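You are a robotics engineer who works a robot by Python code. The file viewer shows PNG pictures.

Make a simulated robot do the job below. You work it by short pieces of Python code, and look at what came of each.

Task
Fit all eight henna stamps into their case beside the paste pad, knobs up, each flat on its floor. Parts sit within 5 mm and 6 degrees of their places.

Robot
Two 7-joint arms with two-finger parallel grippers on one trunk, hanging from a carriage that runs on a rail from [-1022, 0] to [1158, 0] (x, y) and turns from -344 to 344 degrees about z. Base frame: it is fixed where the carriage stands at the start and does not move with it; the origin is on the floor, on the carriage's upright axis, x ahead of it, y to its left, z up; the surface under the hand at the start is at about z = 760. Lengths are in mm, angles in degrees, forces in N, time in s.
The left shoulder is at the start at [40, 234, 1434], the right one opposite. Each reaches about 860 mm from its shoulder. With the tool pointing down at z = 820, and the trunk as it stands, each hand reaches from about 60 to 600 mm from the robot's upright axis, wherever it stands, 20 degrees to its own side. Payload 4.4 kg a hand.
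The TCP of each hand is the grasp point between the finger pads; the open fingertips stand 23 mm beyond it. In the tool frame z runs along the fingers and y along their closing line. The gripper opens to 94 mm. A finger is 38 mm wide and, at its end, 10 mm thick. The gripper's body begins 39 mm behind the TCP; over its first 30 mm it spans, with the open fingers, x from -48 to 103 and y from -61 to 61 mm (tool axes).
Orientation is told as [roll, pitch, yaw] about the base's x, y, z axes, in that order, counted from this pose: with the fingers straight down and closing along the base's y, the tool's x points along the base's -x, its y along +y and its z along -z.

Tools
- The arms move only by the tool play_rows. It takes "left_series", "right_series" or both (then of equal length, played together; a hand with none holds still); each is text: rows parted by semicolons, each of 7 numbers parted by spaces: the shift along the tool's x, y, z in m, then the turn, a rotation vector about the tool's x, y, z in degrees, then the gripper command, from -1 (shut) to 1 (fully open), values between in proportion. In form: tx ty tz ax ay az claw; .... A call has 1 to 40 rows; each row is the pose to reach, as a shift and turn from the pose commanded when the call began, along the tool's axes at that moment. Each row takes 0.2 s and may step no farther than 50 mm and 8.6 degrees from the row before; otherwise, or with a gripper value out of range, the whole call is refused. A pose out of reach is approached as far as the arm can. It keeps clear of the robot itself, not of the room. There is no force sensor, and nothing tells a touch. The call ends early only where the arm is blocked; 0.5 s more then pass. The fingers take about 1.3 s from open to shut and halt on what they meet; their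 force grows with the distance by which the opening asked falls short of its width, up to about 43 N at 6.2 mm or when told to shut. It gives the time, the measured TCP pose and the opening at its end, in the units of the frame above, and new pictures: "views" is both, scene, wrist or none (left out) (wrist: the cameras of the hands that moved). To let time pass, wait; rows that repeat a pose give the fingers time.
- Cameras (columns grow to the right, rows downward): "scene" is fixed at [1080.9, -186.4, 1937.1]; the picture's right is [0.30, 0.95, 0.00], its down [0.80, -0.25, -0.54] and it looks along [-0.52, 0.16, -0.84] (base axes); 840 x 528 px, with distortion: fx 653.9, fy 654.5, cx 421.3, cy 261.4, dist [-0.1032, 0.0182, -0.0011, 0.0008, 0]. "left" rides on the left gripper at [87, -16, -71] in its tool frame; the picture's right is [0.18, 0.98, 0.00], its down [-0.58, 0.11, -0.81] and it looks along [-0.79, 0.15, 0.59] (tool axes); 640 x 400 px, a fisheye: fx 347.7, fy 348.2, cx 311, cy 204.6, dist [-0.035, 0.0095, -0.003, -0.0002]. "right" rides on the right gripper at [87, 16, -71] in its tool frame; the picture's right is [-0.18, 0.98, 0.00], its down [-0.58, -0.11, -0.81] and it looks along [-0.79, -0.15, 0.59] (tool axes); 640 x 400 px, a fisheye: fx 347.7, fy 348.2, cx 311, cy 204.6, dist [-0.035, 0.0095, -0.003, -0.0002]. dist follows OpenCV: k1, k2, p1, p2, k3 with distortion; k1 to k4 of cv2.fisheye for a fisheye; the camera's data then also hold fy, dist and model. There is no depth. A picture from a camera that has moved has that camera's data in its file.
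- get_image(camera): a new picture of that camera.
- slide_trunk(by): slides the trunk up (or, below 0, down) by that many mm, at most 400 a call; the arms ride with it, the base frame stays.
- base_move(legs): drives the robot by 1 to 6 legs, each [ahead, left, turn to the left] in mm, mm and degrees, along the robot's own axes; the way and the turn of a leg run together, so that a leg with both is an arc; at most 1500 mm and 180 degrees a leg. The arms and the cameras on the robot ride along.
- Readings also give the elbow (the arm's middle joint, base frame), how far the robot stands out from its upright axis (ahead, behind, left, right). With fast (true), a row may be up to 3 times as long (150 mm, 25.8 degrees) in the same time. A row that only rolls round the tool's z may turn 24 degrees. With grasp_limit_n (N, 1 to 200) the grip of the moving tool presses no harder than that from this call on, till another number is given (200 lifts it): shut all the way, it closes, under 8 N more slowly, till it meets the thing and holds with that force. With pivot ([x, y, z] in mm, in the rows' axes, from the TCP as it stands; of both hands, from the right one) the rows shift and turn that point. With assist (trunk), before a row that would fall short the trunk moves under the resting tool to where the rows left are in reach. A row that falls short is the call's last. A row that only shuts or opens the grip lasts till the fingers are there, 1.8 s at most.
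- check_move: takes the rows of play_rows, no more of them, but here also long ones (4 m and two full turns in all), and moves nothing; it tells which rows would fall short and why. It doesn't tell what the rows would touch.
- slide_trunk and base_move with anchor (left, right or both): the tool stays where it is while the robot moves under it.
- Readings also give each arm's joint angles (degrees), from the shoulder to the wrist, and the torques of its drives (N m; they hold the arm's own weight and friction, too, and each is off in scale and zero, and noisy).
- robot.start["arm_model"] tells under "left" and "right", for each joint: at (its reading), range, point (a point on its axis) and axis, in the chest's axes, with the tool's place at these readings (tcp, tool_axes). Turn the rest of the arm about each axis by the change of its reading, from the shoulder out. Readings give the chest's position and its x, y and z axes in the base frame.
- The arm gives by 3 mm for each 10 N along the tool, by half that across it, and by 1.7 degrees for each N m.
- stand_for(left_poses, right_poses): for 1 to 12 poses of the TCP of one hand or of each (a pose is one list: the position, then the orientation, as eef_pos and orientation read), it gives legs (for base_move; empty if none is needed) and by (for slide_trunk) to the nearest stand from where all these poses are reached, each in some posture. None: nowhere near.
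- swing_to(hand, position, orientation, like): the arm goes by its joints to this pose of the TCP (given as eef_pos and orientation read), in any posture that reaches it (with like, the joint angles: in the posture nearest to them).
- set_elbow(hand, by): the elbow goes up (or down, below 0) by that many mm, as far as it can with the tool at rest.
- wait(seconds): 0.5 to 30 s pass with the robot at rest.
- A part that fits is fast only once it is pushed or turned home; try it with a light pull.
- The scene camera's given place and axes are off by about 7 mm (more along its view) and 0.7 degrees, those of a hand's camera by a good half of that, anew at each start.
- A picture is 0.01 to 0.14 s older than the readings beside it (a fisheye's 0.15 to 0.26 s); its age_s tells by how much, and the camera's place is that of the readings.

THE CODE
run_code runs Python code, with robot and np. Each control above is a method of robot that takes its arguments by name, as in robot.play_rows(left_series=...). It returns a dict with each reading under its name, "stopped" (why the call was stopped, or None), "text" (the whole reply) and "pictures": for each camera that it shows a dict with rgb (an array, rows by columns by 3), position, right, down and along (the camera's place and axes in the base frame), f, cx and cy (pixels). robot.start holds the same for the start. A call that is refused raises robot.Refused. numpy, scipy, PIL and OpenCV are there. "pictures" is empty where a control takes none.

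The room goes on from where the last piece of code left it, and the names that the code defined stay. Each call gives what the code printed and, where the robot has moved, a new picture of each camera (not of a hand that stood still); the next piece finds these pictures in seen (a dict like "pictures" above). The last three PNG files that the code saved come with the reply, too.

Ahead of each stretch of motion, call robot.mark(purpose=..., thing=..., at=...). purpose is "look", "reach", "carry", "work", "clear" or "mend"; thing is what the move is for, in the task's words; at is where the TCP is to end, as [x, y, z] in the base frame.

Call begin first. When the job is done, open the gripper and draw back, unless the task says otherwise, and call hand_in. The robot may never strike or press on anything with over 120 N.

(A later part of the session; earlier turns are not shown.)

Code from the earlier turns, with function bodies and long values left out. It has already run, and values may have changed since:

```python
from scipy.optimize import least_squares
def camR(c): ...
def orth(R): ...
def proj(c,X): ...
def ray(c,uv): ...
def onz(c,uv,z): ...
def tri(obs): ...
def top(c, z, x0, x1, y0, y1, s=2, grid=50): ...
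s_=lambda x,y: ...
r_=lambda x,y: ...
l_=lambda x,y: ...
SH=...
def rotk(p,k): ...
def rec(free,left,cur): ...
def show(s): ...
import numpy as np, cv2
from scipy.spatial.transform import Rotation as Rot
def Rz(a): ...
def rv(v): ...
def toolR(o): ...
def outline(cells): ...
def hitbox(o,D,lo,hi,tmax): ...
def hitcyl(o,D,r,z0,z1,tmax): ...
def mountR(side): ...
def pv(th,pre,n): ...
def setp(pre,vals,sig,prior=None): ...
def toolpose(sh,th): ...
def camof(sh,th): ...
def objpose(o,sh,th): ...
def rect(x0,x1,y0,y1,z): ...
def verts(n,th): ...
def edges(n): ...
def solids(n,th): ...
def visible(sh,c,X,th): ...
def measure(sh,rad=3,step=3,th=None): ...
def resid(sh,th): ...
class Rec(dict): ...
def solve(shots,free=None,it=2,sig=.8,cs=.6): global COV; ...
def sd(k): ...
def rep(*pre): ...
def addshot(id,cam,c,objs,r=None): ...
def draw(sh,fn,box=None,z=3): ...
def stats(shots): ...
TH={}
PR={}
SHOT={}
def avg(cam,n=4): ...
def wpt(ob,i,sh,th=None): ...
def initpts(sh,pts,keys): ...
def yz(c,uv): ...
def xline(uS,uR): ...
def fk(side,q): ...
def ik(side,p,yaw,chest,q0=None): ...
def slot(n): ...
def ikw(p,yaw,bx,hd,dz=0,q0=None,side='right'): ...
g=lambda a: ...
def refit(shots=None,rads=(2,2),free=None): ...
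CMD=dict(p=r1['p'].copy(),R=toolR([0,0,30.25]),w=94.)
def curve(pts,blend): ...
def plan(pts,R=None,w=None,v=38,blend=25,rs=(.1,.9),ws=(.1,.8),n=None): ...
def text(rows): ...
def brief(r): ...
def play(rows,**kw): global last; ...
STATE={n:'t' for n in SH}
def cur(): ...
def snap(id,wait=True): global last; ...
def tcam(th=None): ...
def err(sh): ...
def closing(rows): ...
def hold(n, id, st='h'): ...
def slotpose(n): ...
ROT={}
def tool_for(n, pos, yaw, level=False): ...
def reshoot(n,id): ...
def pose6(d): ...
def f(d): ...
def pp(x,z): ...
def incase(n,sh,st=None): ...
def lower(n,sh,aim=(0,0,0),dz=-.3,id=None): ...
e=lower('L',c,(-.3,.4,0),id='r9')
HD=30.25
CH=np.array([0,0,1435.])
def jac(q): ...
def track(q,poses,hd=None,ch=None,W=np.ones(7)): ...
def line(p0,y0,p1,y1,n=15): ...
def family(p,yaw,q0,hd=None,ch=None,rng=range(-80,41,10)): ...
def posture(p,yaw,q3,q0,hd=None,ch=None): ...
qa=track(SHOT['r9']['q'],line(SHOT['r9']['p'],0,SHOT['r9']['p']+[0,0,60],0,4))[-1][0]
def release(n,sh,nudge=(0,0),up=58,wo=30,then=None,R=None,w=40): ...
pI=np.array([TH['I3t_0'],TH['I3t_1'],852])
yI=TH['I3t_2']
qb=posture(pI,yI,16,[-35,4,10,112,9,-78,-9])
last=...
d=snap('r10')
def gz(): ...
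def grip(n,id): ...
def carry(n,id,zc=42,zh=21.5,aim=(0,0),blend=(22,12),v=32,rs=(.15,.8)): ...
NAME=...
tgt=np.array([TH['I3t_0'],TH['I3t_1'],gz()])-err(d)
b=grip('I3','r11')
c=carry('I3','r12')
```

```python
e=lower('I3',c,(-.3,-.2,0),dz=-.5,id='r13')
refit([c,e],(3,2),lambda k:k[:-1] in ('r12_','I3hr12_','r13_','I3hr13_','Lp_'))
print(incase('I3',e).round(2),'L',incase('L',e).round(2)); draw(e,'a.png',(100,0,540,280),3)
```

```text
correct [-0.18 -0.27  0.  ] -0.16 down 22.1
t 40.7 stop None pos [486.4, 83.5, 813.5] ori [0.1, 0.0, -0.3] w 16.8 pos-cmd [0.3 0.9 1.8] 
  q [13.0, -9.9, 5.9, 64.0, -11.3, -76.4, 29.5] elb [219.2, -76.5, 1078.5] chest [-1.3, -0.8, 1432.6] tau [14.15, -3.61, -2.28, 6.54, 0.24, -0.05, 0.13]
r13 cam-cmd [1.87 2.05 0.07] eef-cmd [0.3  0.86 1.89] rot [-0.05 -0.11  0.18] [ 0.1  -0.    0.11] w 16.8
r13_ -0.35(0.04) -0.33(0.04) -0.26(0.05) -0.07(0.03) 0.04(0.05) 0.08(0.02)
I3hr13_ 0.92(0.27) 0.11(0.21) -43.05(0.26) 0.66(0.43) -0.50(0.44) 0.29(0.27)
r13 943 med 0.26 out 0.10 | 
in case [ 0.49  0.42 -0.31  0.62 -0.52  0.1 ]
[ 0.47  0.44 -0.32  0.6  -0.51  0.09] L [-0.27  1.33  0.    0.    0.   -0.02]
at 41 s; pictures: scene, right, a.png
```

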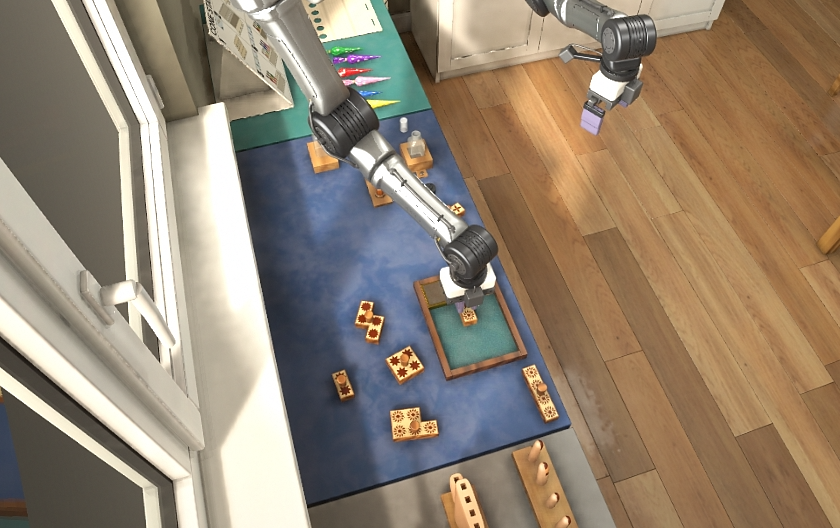

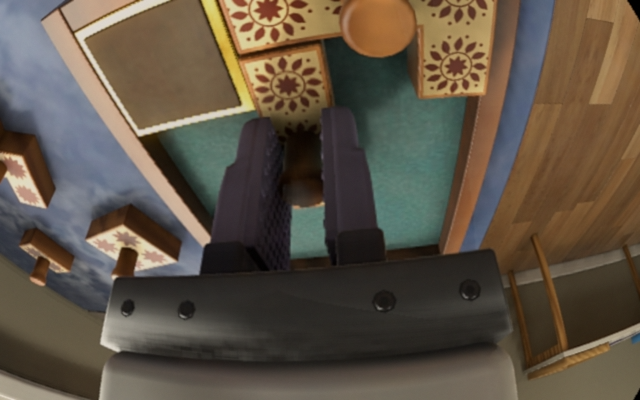

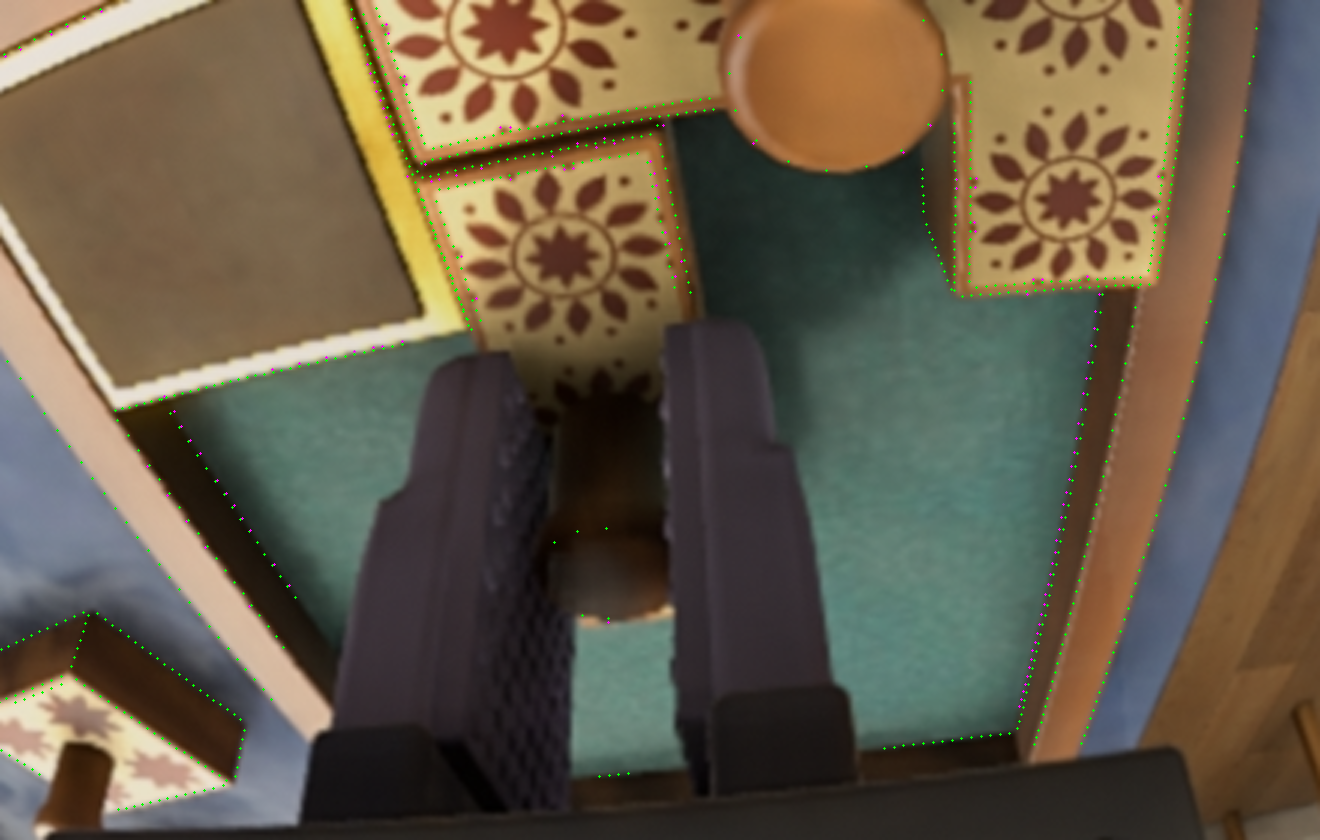

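```python
def gfit():
    refit(None,(2,)); rep('pitch','gap','h','zt','ix','iy','padx','pady','fz','rz','case_','right_',*[n+'t_' for n in SH if STATE[n]=='t'])
gfit()
def next_grasp(n,sh,m,nudge=(0,0),gy=None,off=(0,0)):
    gy=TH[m+'t_2'] if gy is None else gy
    tgt=np.array([TH[m+'t_0'],TH[m+'t_1'],gz()+.5])+Rz(gy)@[off[0],off[1],0]
    robot.mark(purpose='clear',thing=NAME[n],at=[float(x) for x in CMD['p']+[0,0,30]])
    z=CMD['p'][2]+55
    rows=release(n,sh,nudge,55,then=[[tgt[0],tgt[1],z],tgt],R=toolR([0,0,gy]))
    k=2 if np.hypot(*nudge)>0 else 1
    play(rows[:k])
    robot.mark(purpose='reach',thing=NAME[m],at=[float(x) for x in tgt])
    rows=rows[k:]; rows[-1]=(rows[-1][0],rows[-1][1],36.)
    play(closing(rows),grasp_limit_n=15)
next_grasp('I3',e,'S',(-.5,-.3))
b=grip('S','r14'); draw(b,'b.png',(100,0,540,260),3)
c=carry('S','r15',zc=50)
def local(shots,extra=()):
    ks=set(extra)
    for s in shots:
        ks|={s['id']+'_'}|{n+st+'_' for n,st in s['objs'] if st[:1] in('h','p')}
    allsh=list(shots)+[s for s in SHOT.values() if s not in shots and any(st=='p' for n,st in s['objs'])]
    for rad in (3,2):
        for s in shots: measure(s,rad)
        solve(allsh,free=lambda k:k[:-1] in ks)
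    for n in SH:
        if STATE[n][0] in 'hp': print(' ',n,STATE[n],incase(n,shots[-1]).round(2))
```

```text
pitch 27.97(0.05)
gap 0.86(0.02)
h 17.43(0.07)
zt 759.33(0.30)
ix 98.33(0.17)
iy 70.73(0.11)
padx -43.68(0.33)
pady -14.74(0.19)
fz 10.13(0.14)
rz 21.51(0.13)
case_ 514.71(0.37) 82.77(0.33) -0.05(0.08)
right_ 3.44(0.28) 3.52(0.19) -0.45(0.25) -0.03(0.03) -0.32(0.04) -0.10(0.08)
Xt_ 258.74(0.38) 122.59(0.36) 19.55(0.09)
St_ 461.99(0.39) -107.22(0.37) -28.01(0.21)
Ot_ 571.75(0.43) -66.59(0.42) 14.78(0.27)
I2t_ 578.59(0.55) -190.11(0.54) 4.88(0.65)
Pt_ 702.76(0.62) -85.79(0.62) -9.95(0.50)
I4t_ 703.21(0.70) 159.50(0.60) 1.90(0.34)
t 42.1 stop None pos [485.3, 81.7, 811.7] ori [0.1, 0.0, -0.3] w 29.8 pos-cmd [-0.3 -0.6 -0. ] 
  q [12.8, -9.8, 5.9, 64.0, -11.2, -76.3, 29.5] elb [219.3, -77.2, 1077.4] chest [-1.3, -0.8, 1432.6] tau [13.61, -3.53, -2.43, 6.47, 0.14, -0.11, 0.13]
t 46.7 stop None pos [461.0, -105.6, 805.2] ori [0.1, -0.1, -28.0] w 16.7 pos-cmd [-1.   1.6  1.4] 
  q [-2.1, -6.4, 23.4, 83.5, -5.1, -79.0, 35.5] elb [149.6, -149.5, 1061.2] chest [-1.3, -0.8, 1432.6] tau [7.42, 0.27, -1.78, 6.73, 0.18, -0.15, 0.15]
r14 cam-cmd [0.69 0.84 1.06] eef-cmd [-0.99  1.62  1.36] rot [-0.03 -0.06  0.12] [ 0.04 -0.14  0.01] w 16.7
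r14_ -0.10(0.18) 0.68(0.13) 0.19(0.17) 0.01(0.06) 0.10(0.06) -0.03(0.05)
Shr14_ 0.65(0.18) 0.23(0.14) -45.57(0.22) -0.17(0.32) -0.59(0.34) 0.69(0.23)
r14 683 med 0.31 out 0.13 | 
t 50.5 stop None pos [486.4, 125.1, 835.8] ori [0.1, 0.1, -0.7] w 16.7 pos-cmd [ 0.3  0.6 -0.7] 
  q [16.0, -10.9, 1.0, 63.0, -10.8, -79.2, 35.0] elb [231.6, -58.3, 1088.2] chest [-1.3, -0.8, 1433.0] tau [15.07, -4.75, -2.67, 6.96, 0.21, -0.06, 0.15]
r15 cam-cmd [ 1.16  2.06 -1.99] eef-cmd [ 0.28  0.57 -0.83] rot [0.12 0.01 0.04] [0.2  0.1  0.04] w 16.7
r15_ -0.05(0.06) 0.56(0.06) 0.15(0.10) -0.04(0.04) 0.07(0.05) 0.05(0.03)
Shr15_ 0.94(0.18) 0.17(0.13) -45.34(0.19) -0.11(0.30) -0.78(0.32) 0.45(0.21)
r15 963 med 0.28 out 0.08 | 
in case [ 0.62  1.47 20.94 -0.   -0.66 -0.15]
at 51 s; pictures: scene, right, b.png
```

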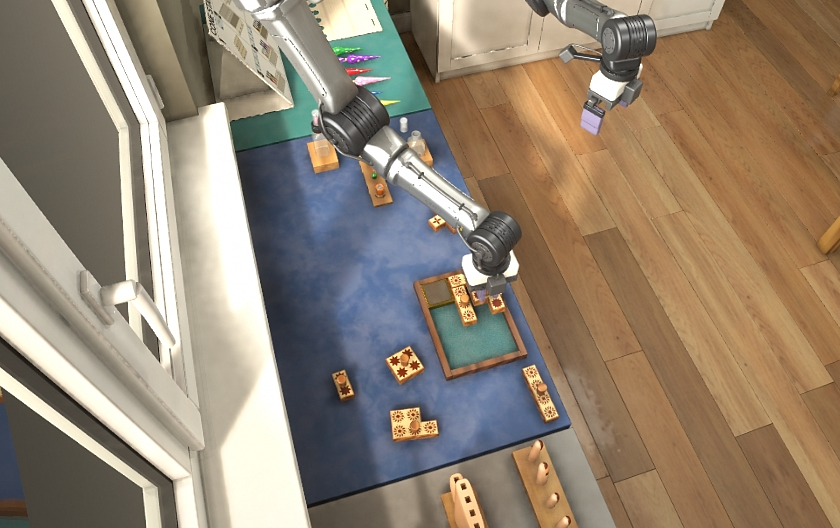

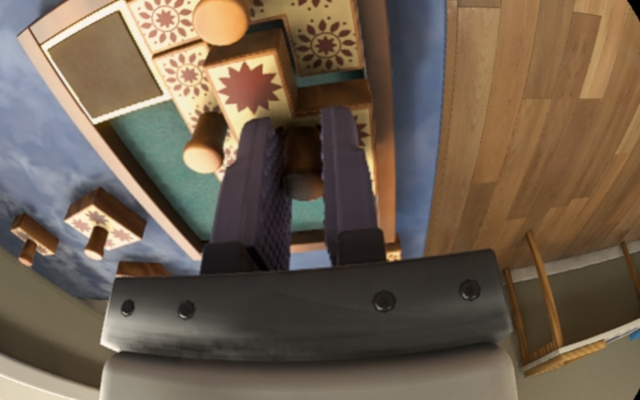

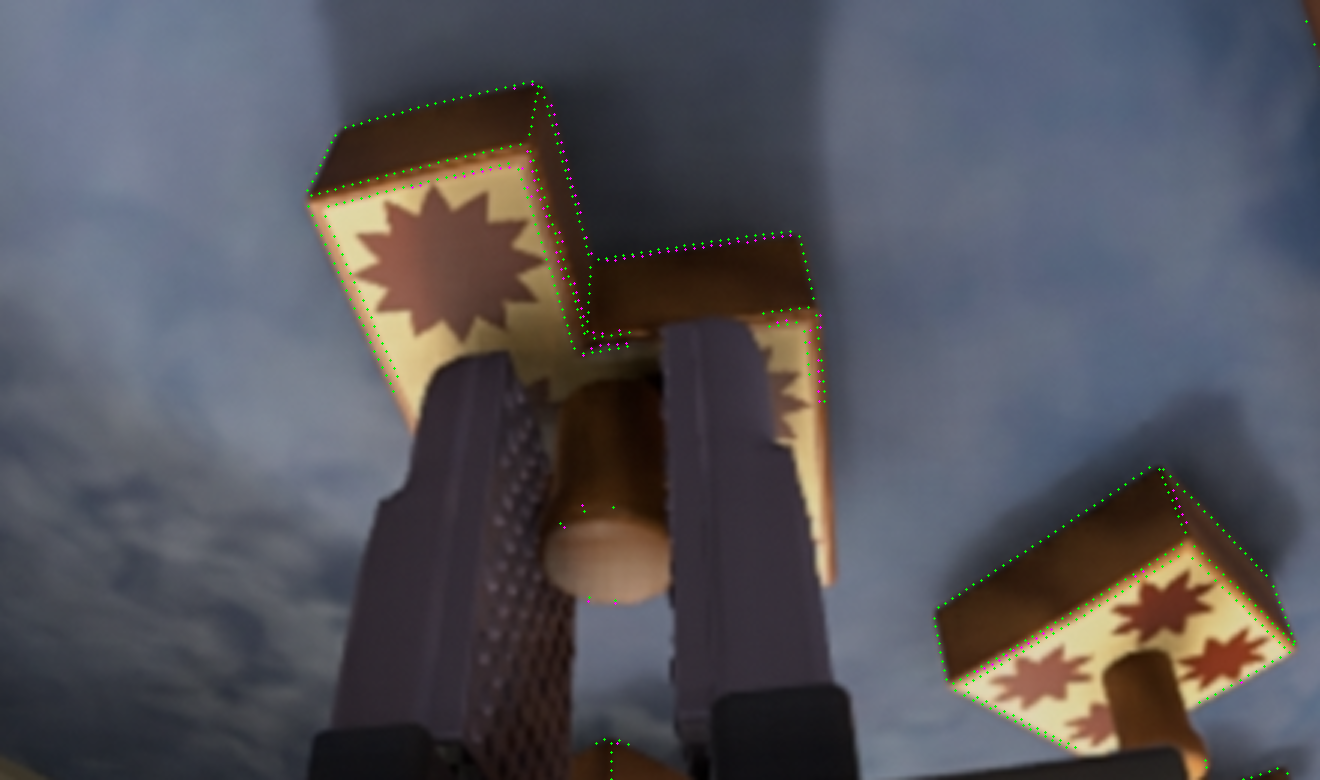

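```python
local([c]); draw(c,'a.png',(100,0,440,230),4)
```

```text
L p [-0.12  1.13 -0.    0.    0.   -0.01]
  I3 p [ 0.01 -0.03 -0.    0.    0.   -0.23]
  S hr15 [ 0.61  1.46 20.95 -0.   -0.68 -0.16]
at 51 s; pictures: a.png
```

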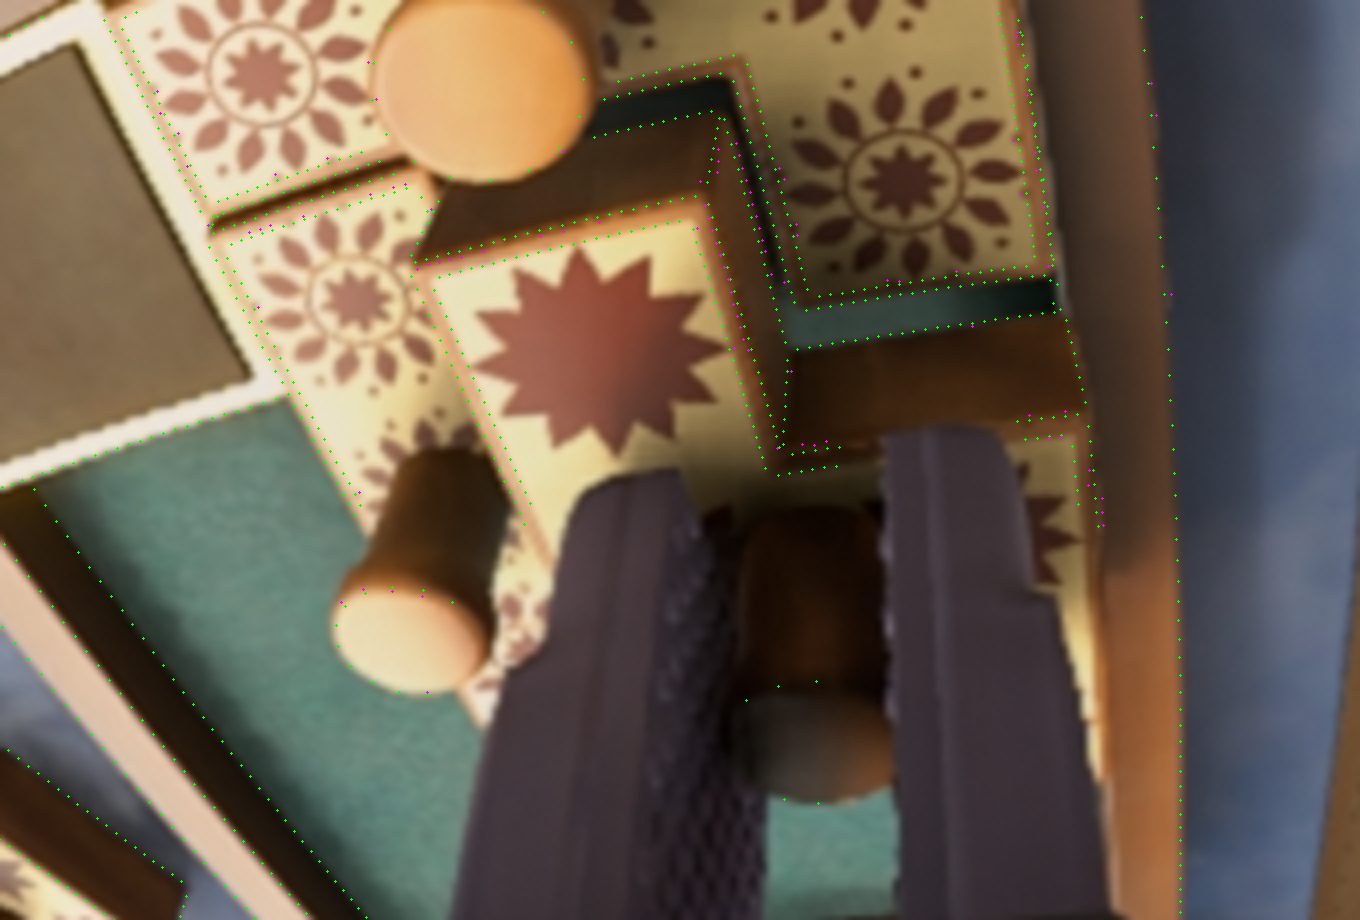

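```python
e=lower('S',c,(-.2,.1,0),dz=-.4,id='r16'); local([e]); draw(e,'a.png',(100,0,440,230),4)
```

```text
correct [-0.81 -1.36  0.  ] 0.16 down 21.3
t 52.5 stop None pos [485.0, 124.2, 815.0] ori [0.2, 0.1, -0.7] w 16.7 pos-cmd [-0.3  1.  -0.2] 
  q [16.9, -10.4, 1.4, 57.8, -10.6, -75.0, 35.4] elb [236.2, -55.0, 1088.9] chest [-1.3, -0.8, 1433.1] tau [14.9, -4.43, -2.22, 6.38, 0.13, -0.03, 0.18]
r16 cam-cmd [ 1.64  0.92 -1.68] eef-cmd [-0.31  1.03 -0.18] rot [ 0.22 -0.05  0.02] [0.2  0.1  0.04] w 16.7
r16_ 0.47(0.05) 0.27(0.04) 0.08(0.08) -0.11(0.04) 0.14(0.05) -0.02(0.03)
Shr16_ 1.17(0.28) 0.18(0.14) -45.36(0.20) -0.02(0.30) -0.68(0.46) 0.56(0.22)
r16 949 med 0.33 out 0.14 | 
in case [ 0.5  -0.41 -0.18  0.08 -0.51 -0.12]
  L p [-0.13  1.14 -0.    0.    0.   -0.04]
  I3 p [ 0.11 -0.1  -0.    0.    0.   -0.04]
  S hr16 [ 0.51 -0.41 -0.16  0.08 -0.5  -0.1 ]
at 53 s; pictures: scene, right, a.png
```

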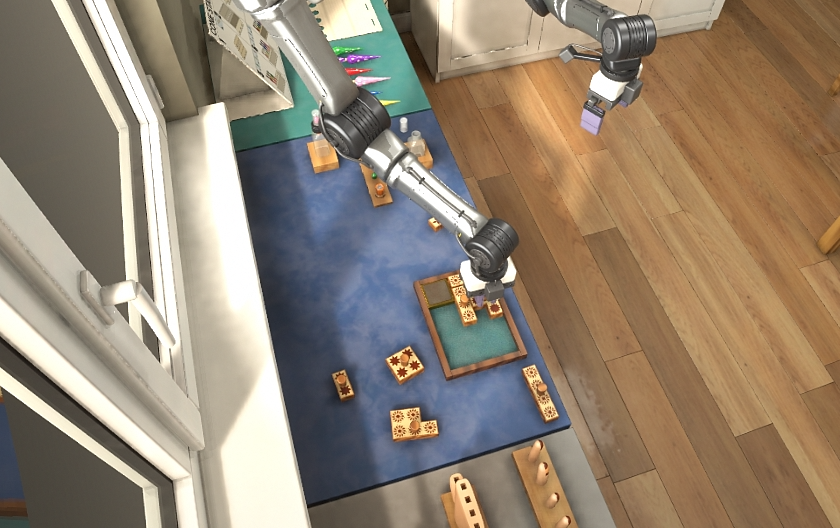

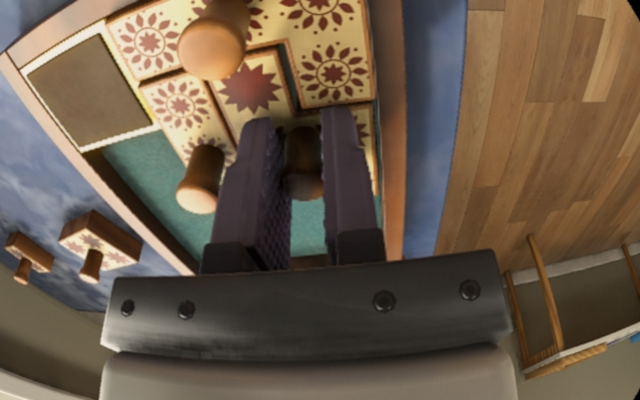

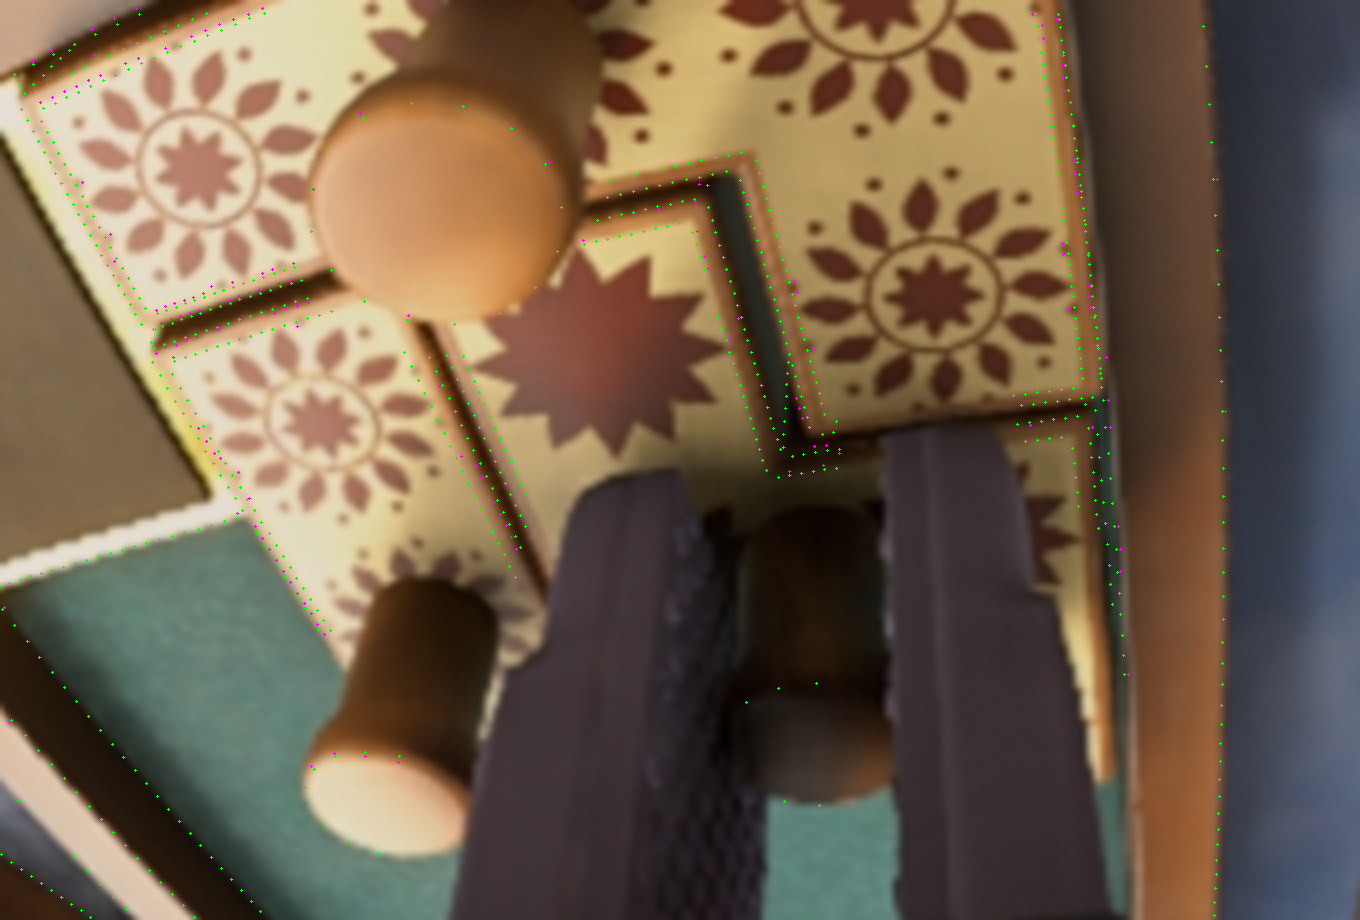

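```python
def next_grasp(n,sh,m,nudge=(0,0),gy=None,off=(0,0),wo=27):
    gy=TH[m+'t_2'] if gy is None else gy
    tgt=np.array([TH[m+'t_0'],TH[m+'t_1'],gz()])+Rz(gy)@[off[0],off[1],0]
    z=CMD['p'][2]+55
    rows=release(n,sh,nudge,55,wo=wo,then=[[tgt[0],tgt[1],z],tgt],R=toolR([0,0,gy]),w=38)
    ck=robot.check_move(right_series=text(rows))['text']; print(ck); assert 'every row' in ck
    k=2 if np.hypot(*nudge)>0 else 1
    robot.mark(purpose='clear',thing=NAME[n],at=[float(x) for x in CMD['p']+[0,0,30]])
    play(rows[:k])
    robot.mark(purpose='reach',thing=NAME[m],at=[float(x) for x in tgt])
    play(closing(rows[k:]),grasp_limit_n=15)
next_grasp('S',e,'X',(-.6,.6))
b=grip('X','r17'); draw(b,'b.png',(100,0,540,260),3)
pos,yaw=slotpose('X'); p,R=tool_for('X',pos+[0,0,21.5],yaw); c0=CMD['p']
print(robot.check_move(right_series=text(plan([[c0[0],c0[1],p[2]+30],p+[0,0,30],p,p-[0,0,22]],R)))['text'])
```

```text
every row is in reach
t 53.9 stop None pos [485.1, 123.1, 815.5] ori [0.2, 0.1, -0.7] w 26.4 pos-cmd [ 0.4 -0.7  0.3] 
  q [16.8, -10.5, 1.3, 58.0, -10.6, -75.0, 35.4] elb [235.8, -55.2, 1090.0] chest [-1.3, -0.8, 1433.0] tau [15.1, -4.61, -2.06, 6.16, 0.16, -0.11, 0.15]
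t 58.9 stop None pos [259.6, 121.0, 802.8] ori [0.0, 0.2, 19.7] w 17.0 pos-cmd [ 0.9 -1.6 -0.5] 
  q [-9.7, -9.9, -22.7, 82.0, -13.0, -77.2, 34.8] elb [86.6, -134.4, 1068.8] chest [0.9, 1.0, 1434.3] tau [4.61, -7.96, -2.99, 6.25, 0.18, -0.13, 0.14]
r17 cam-cmd [ 1.44 -0.2  -0.15] eef-cmd [ 0.86 -1.59 -0.54] rot [-0.2   0.1   0.13] [-0.07  0.19  0.15] w 17.0
r17_ -0.02(0.69) 0.04(0.64) -0.14(0.51) 0.01(0.09) 0.02(0.09) 0.00(0.08)
Xhr17_ -1.11(0.13) 0.02(0.07) -43.56(0.12) -0.12(0.13) -0.47(0.18) -0.12(0.10)
r17 443 med 0.24 out 0.02 | 
every row is in reach
at 59 s; pictures: scene, right, b.png
```

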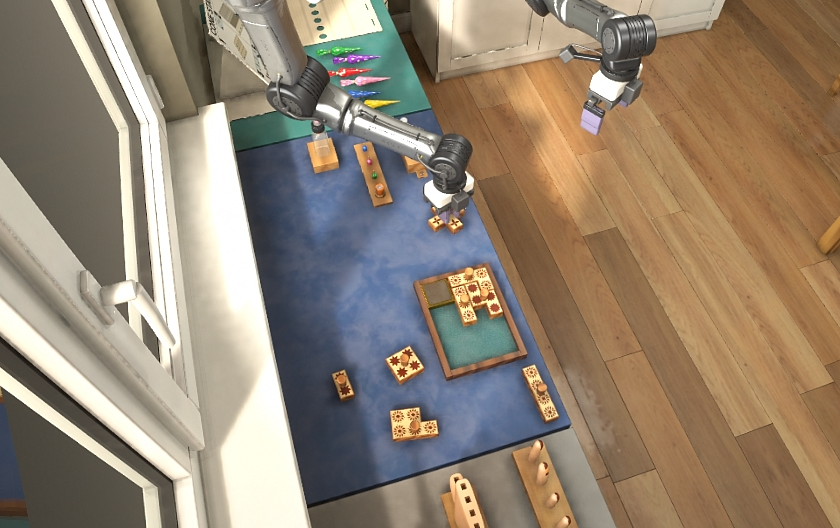

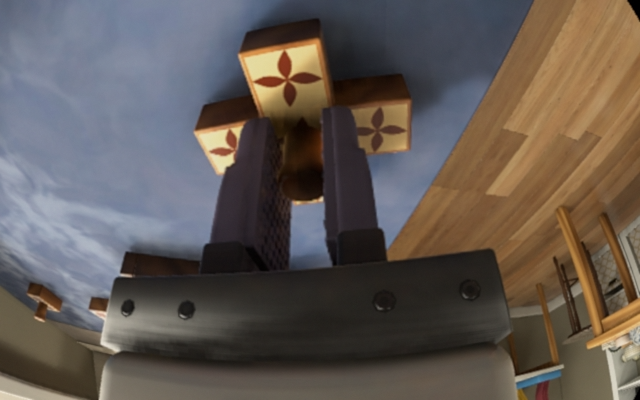

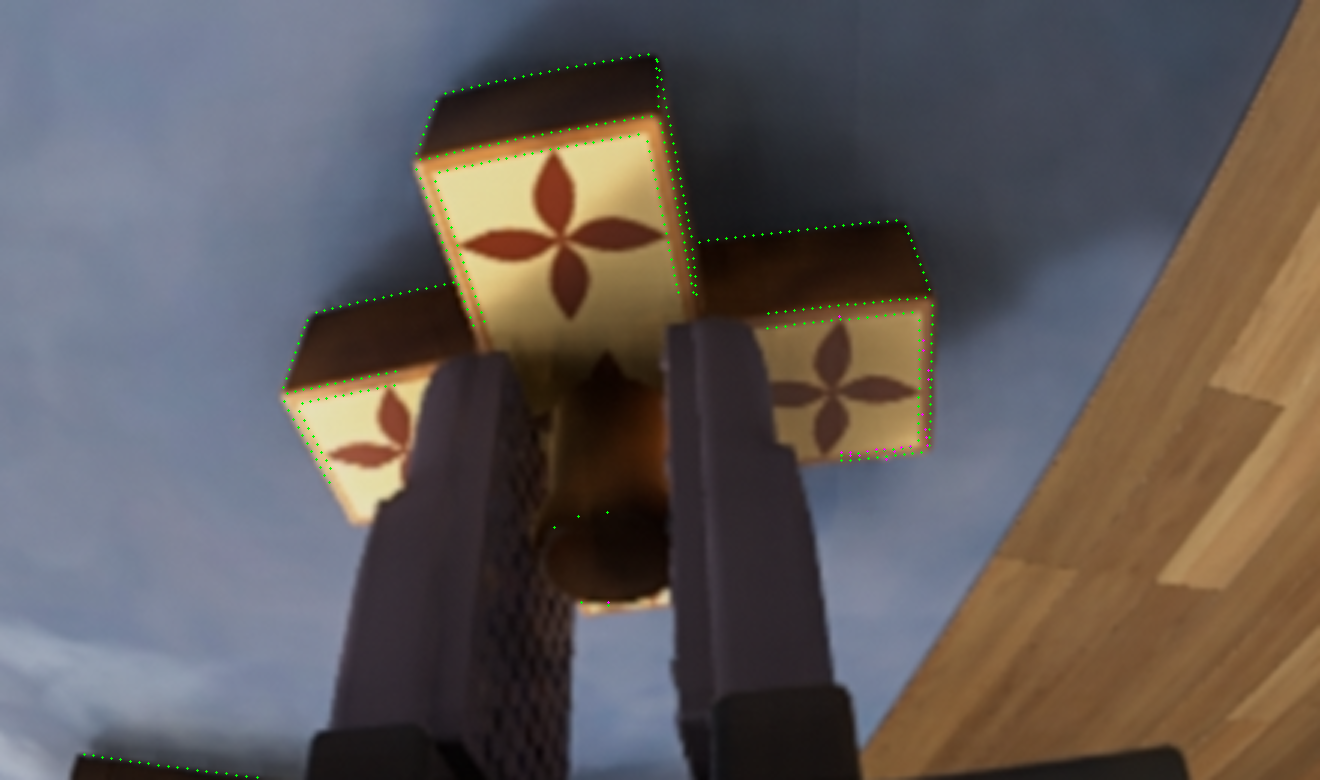

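```python
c=carry('X','r18',zc=53,aim=(-.2,-.4),blend=(28,14)); local([c]); draw(c,'a.png',(130,0,470,230),4)
```

```text
t 63.5 stop None pos [543.6, 111.3, 833.3] ori [0.1, -0.1, 0.0] w 17.0 pos-cmd [-0.   1.  -1.2] 
  q [23.7, -4.6, -1.7, 51.9, -3.6, -75.8, 34.6] elb [291.5, -67.1, 1106.6] chest [0.9, 1.0, 1434.3] tau [17.06, -2.55, -1.75, 6.78, 0.12, -0.18, 0.22]
r18 cam-cmd [ 1.27 -1.21 -1.88] eef-cmd [-0.22  0.9  -1.32] rot [-0.02 -0.09 -0.13] [ 0.1  -0.1  -0.07] w 17.0
r18_ 0.77(0.08) 0.45(0.06) -0.28(0.09) -0.03(0.04) 0.26(0.05) -0.10(0.03)
Xhr18_ -1.11(0.12) 0.13(0.06) -43.43(0.10) -0.20(0.13) -0.48(0.17) 0.02(0.09)
r18 1146 med 0.34 out 0.15 | 
in case [ 0.79  0.08 20.29 -0.18 -0.32 -0.07]
  X hr18 [ 0.46 -0.17 20.14 -0.15 -0.46  0.06]
  L p [-0.13  1.14 -0.    0.    0.   -0.05]
  I3 p [ 0.01 -0.13 -0.    0.    0.   -0.09]
  S p [-0.76 -0.41 -0.    0.    0.   -0.57]
at 64 s; pictures: scene, right, a.png
```

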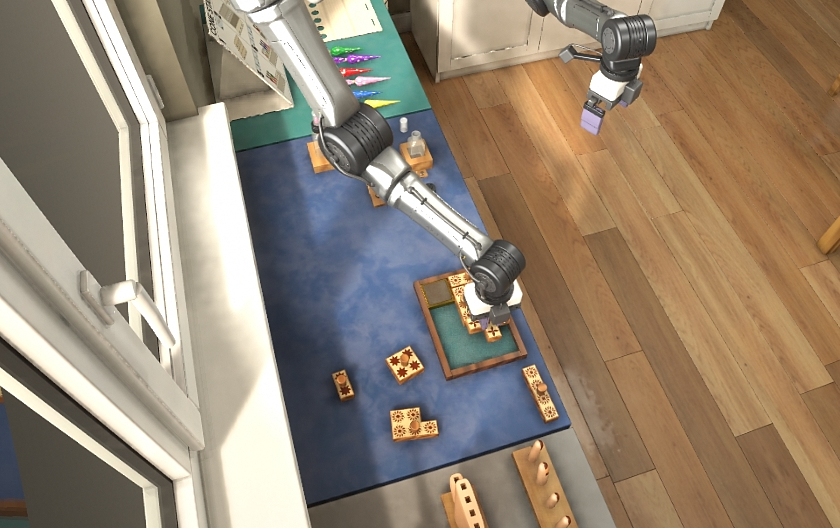

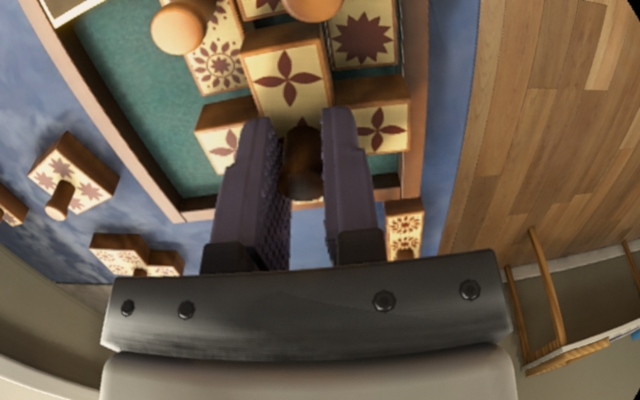

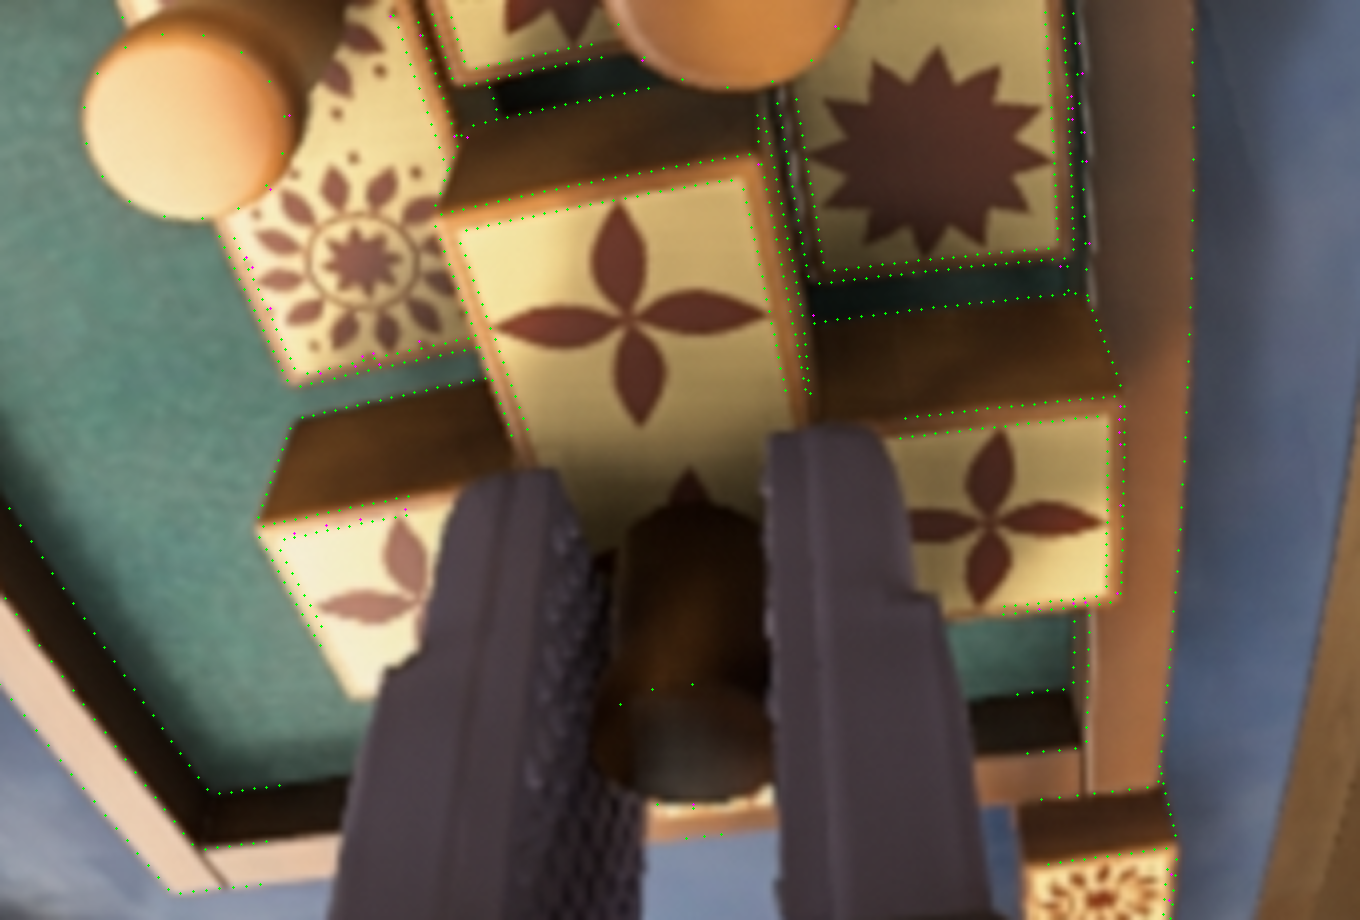

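```python
e=lower('X',c,(-.6,-.35,0),dz=-.4,id='r19'); local([e]); draw(e,'a.png',(130,0,470,230),4)
```

```text
correct [-1.06 -0.18  0.  ] -0.06 down 20.5
t 65.7 stop None pos [542.4, 110.6, 813.8] ori [0.1, -0.1, 0.0] w 17.0 pos-cmd [-0.2  0.5 -0.2] 
  q [25.2, -4.6, -1.7, 45.8, -3.7, -71.1, 34.9] elb [298.3, -63.7, 1108.4] chest [0.8, 1.0, 1434.3] tau [17.81, -3.57, -1.31, 6.16, 0.15, -0.07, 0.13]
r19 cam-cmd [-0.5   0.35 -1.01] eef-cmd [-0.06  0.68 -0.38] rot [-0.01 -0.05 -0.09] [ 0.1  -0.1  -0.07] w 17.0
r19_ 0.46(0.06) -0.03(0.03) -0.63(0.06) 0.04(0.03) 0.05(0.04) -0.04(0.03)
Xhr19_ -1.29(0.17) 0.16(0.07) -43.41(0.12) -0.08(0.15) -0.18(0.25) 0.03(0.13)
r19 1075 med 0.34 out 0.13 | 
in case [-1.15 -0.07  0.02  0.   -0.2   0.03]
  X hr19 [-1.23 -0.04  0.1   0.   -0.18  0.03]
  L p [-0.13  1.14 -0.    0.    0.   -0.05]
  I3 p [ 0.07 -0.15 -0.    0.    0.   -0.11]
  S p [-0.92 -0.42 -0.    0.    0.   -0.31]
at 66 s; pictures: scene, right, a.png
```

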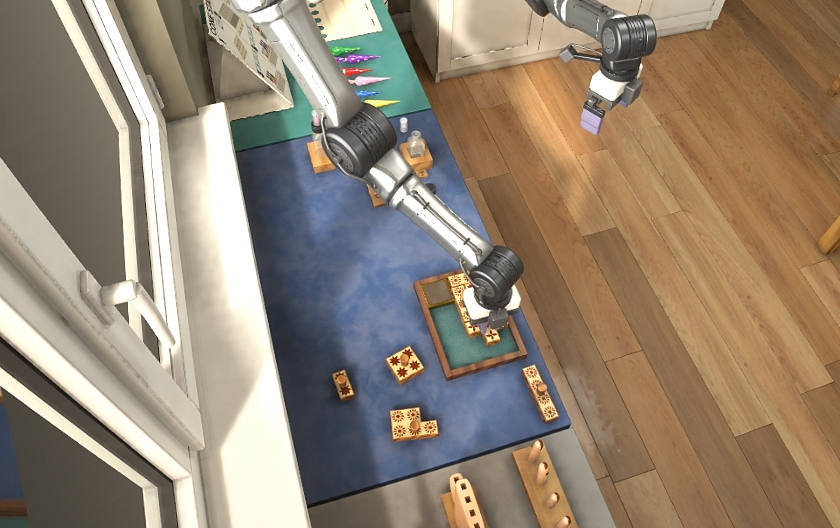

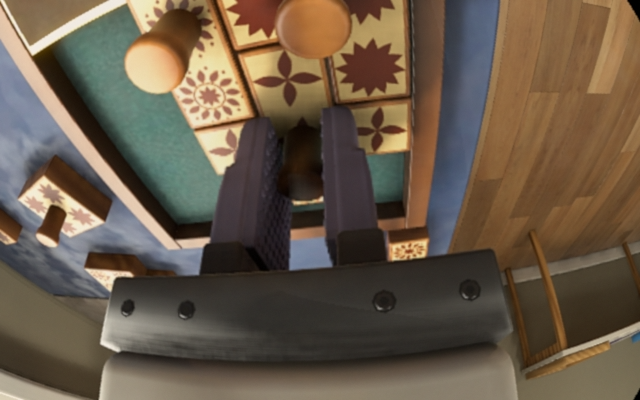

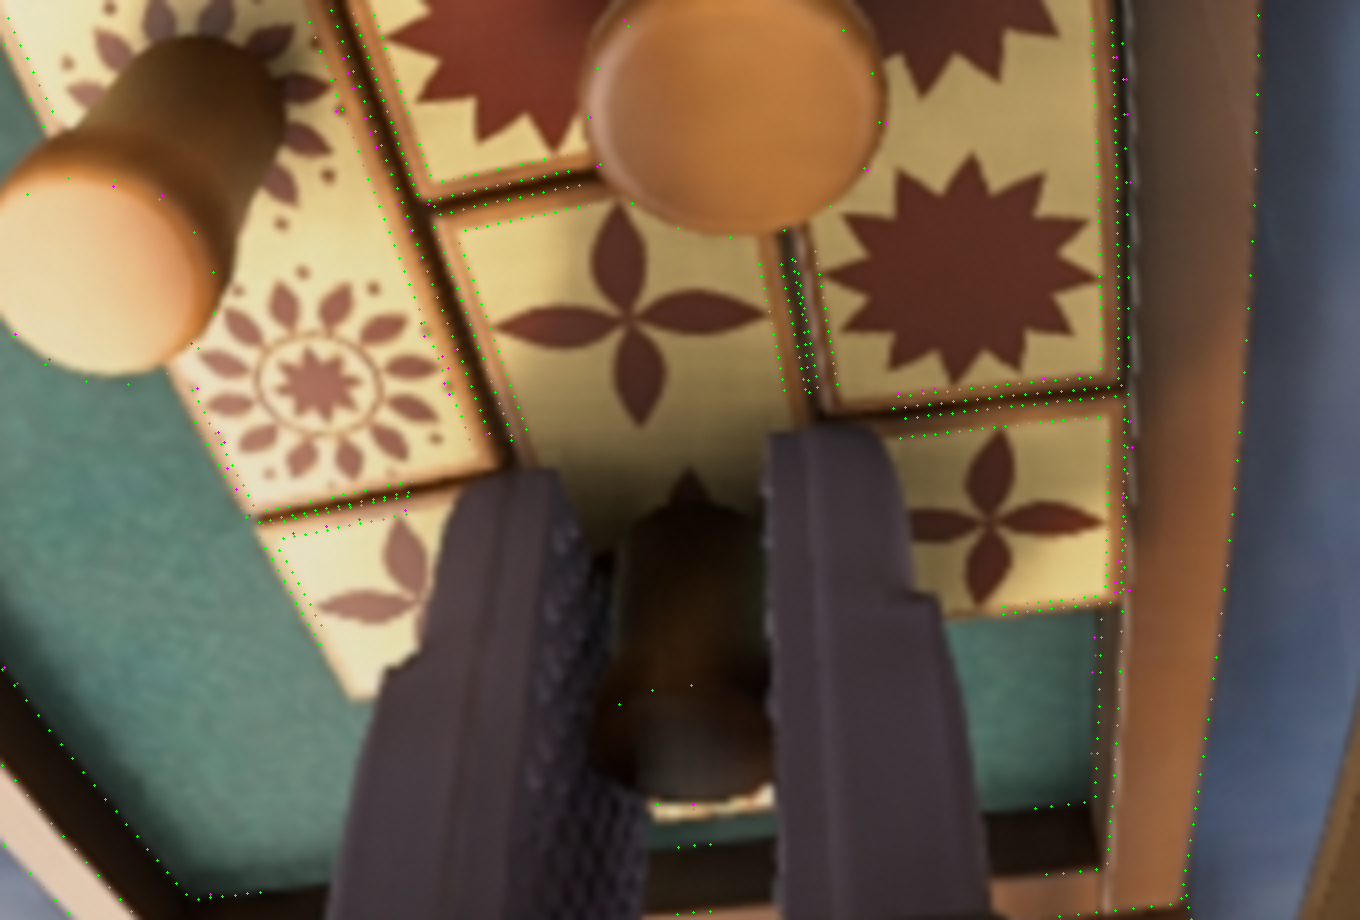

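```python
gfit()
next_grasp('X',e,'O')
b=grip('O','r20'); draw(b,'b.png',(100,0,540,260),3)
c=carry('O','r21',zc=42,aim=(-.3,-.4)); local([c]); draw(c,'a.png',(130,0,470,230),4)
```

```text
pitch 27.97(0.04)
gap 0.86(0.02)
h 17.48(0.06)
zt 759.29(0.24)
ix 98.32(0.14)
iy 70.81(0.09)
padx -43.22(0.18)
pady -15.07(0.15)
fz 10.02(0.11)
rz 21.45(0.10)
case_ 514.81(0.26) 82.67(0.23) -0.08(0.07)
right_ 3.35(0.21) 3.60(0.15) -0.49(0.20) -0.00(0.03) -0.28(0.03) -0.08(0.06)
Ot_ 571.78(0.32) -66.71(0.31) 14.62(0.16)
I2t_ 578.57(0.43) -190.35(0.44) 4.88(0.51)
Pt_ 702.68(0.47) -85.91(0.47) -9.96(0.40)
I4t_ 703.16(0.52) 159.25(0.44) 1.74(0.26)
every row is in reach
t 66.9 stop None pos [542.6, 110.8, 813.7] ori [0.1, -0.1, 0.0] w 27.2 pos-cmd [ 0.   0.7 -0.3] 
  q [25.3, -4.6, -1.6, 45.7, -3.6, -71.1, 34.9] elb [297.1, -61.3, 1110.2] chest [0.9, 1.0, 1434.3] tau [17.29, -2.71, -1.3, 6.25, 0.15, -0.13, 0.17]
t 71.6 stop None pos [572.1, -65.8, 802.6] ori [0.1, -0.1, 14.6] w 16.9 pos-cmd [ 0.3  0.9 -0.7] 
  q [14.1, 10.0, 2.3, 59.0, 9.6, -74.0, 8.2] elb [291.3, -177.1, 1087.5] chest [0.9, 1.0, 1434.3] tau [13.87, 4.16, 0.7, 6.46, 0.23, -0.08, 0.13]
r20 cam-cmd [ 1.67  0.4  -1.33] eef-cmd [ 0.32  0.91 -0.69] rot [ 0.15 -0.03  0.08] [ 0.12 -0.07 -0.02] w 16.9
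r20_ -0.26(0.08) -0.26(0.08) -0.01(0.05) -0.01(0.03) 0.09(0.05) 0.04(0.03)
Ohr20_ -0.39(0.18) 0.29(0.16) -43.21(0.24) -0.12(0.39) -0.43(0.35) 0.08(0.26)
r20 971 med 0.31 out 0.10 | 
t 74.2 stop None pos [499.5, 40.5, 833.8] ori [0.2, 0.2, 0.1] w 16.9 pos-cmd [-1.4  0.5 -0.2] 
  q [9.7, -2.0, 0.1, 72.8, -1.8, -82.6, 30.5] elb [229.0, -125.5, 1070.8] chest [0.9, 1.1, 1434.3] tau [13.29, -1.75, -1.0, 7.21, 0.21, -0.06, 0.07]
r21 cam-cmd [-0.05  0.46  1.06] eef-cmd [-1.35  0.36  0.18] rot [0.18 0.04 0.34] [0.2  0.2  0.26] w 16.9
r21_ 0.01(0.08) -0.25(0.05) 1.33(0.08) 0.03(0.03) 0.05(0.04) 0.00(0.03)
Ohr21_ -0.21(0.16) 0.24(0.15) -43.19(0.20) -0.09(0.37) -0.78(0.30) 0.04(0.24)
r21 1340 med 0.30 out 0.08 | 
in case [-0.71 -0.26 23.26  0.13 -0.61  0.26]
  X p [-1.5   0.03 -0.    0.    0.   -0.09]
  L p [-0.24  1.13 -0.    0.    0.   -0.01]
  I3 p [-0.02 -0.18 -0.    0.    0.    0.05]
  S p [-1.16 -0.36 -0.    0.    0.   -0.19]
  O hr21 [-0.75 -0.29 23.27  0.15 -0.61  0.28]
at 75 s; pictures: scene, right, b.png, a.png
```

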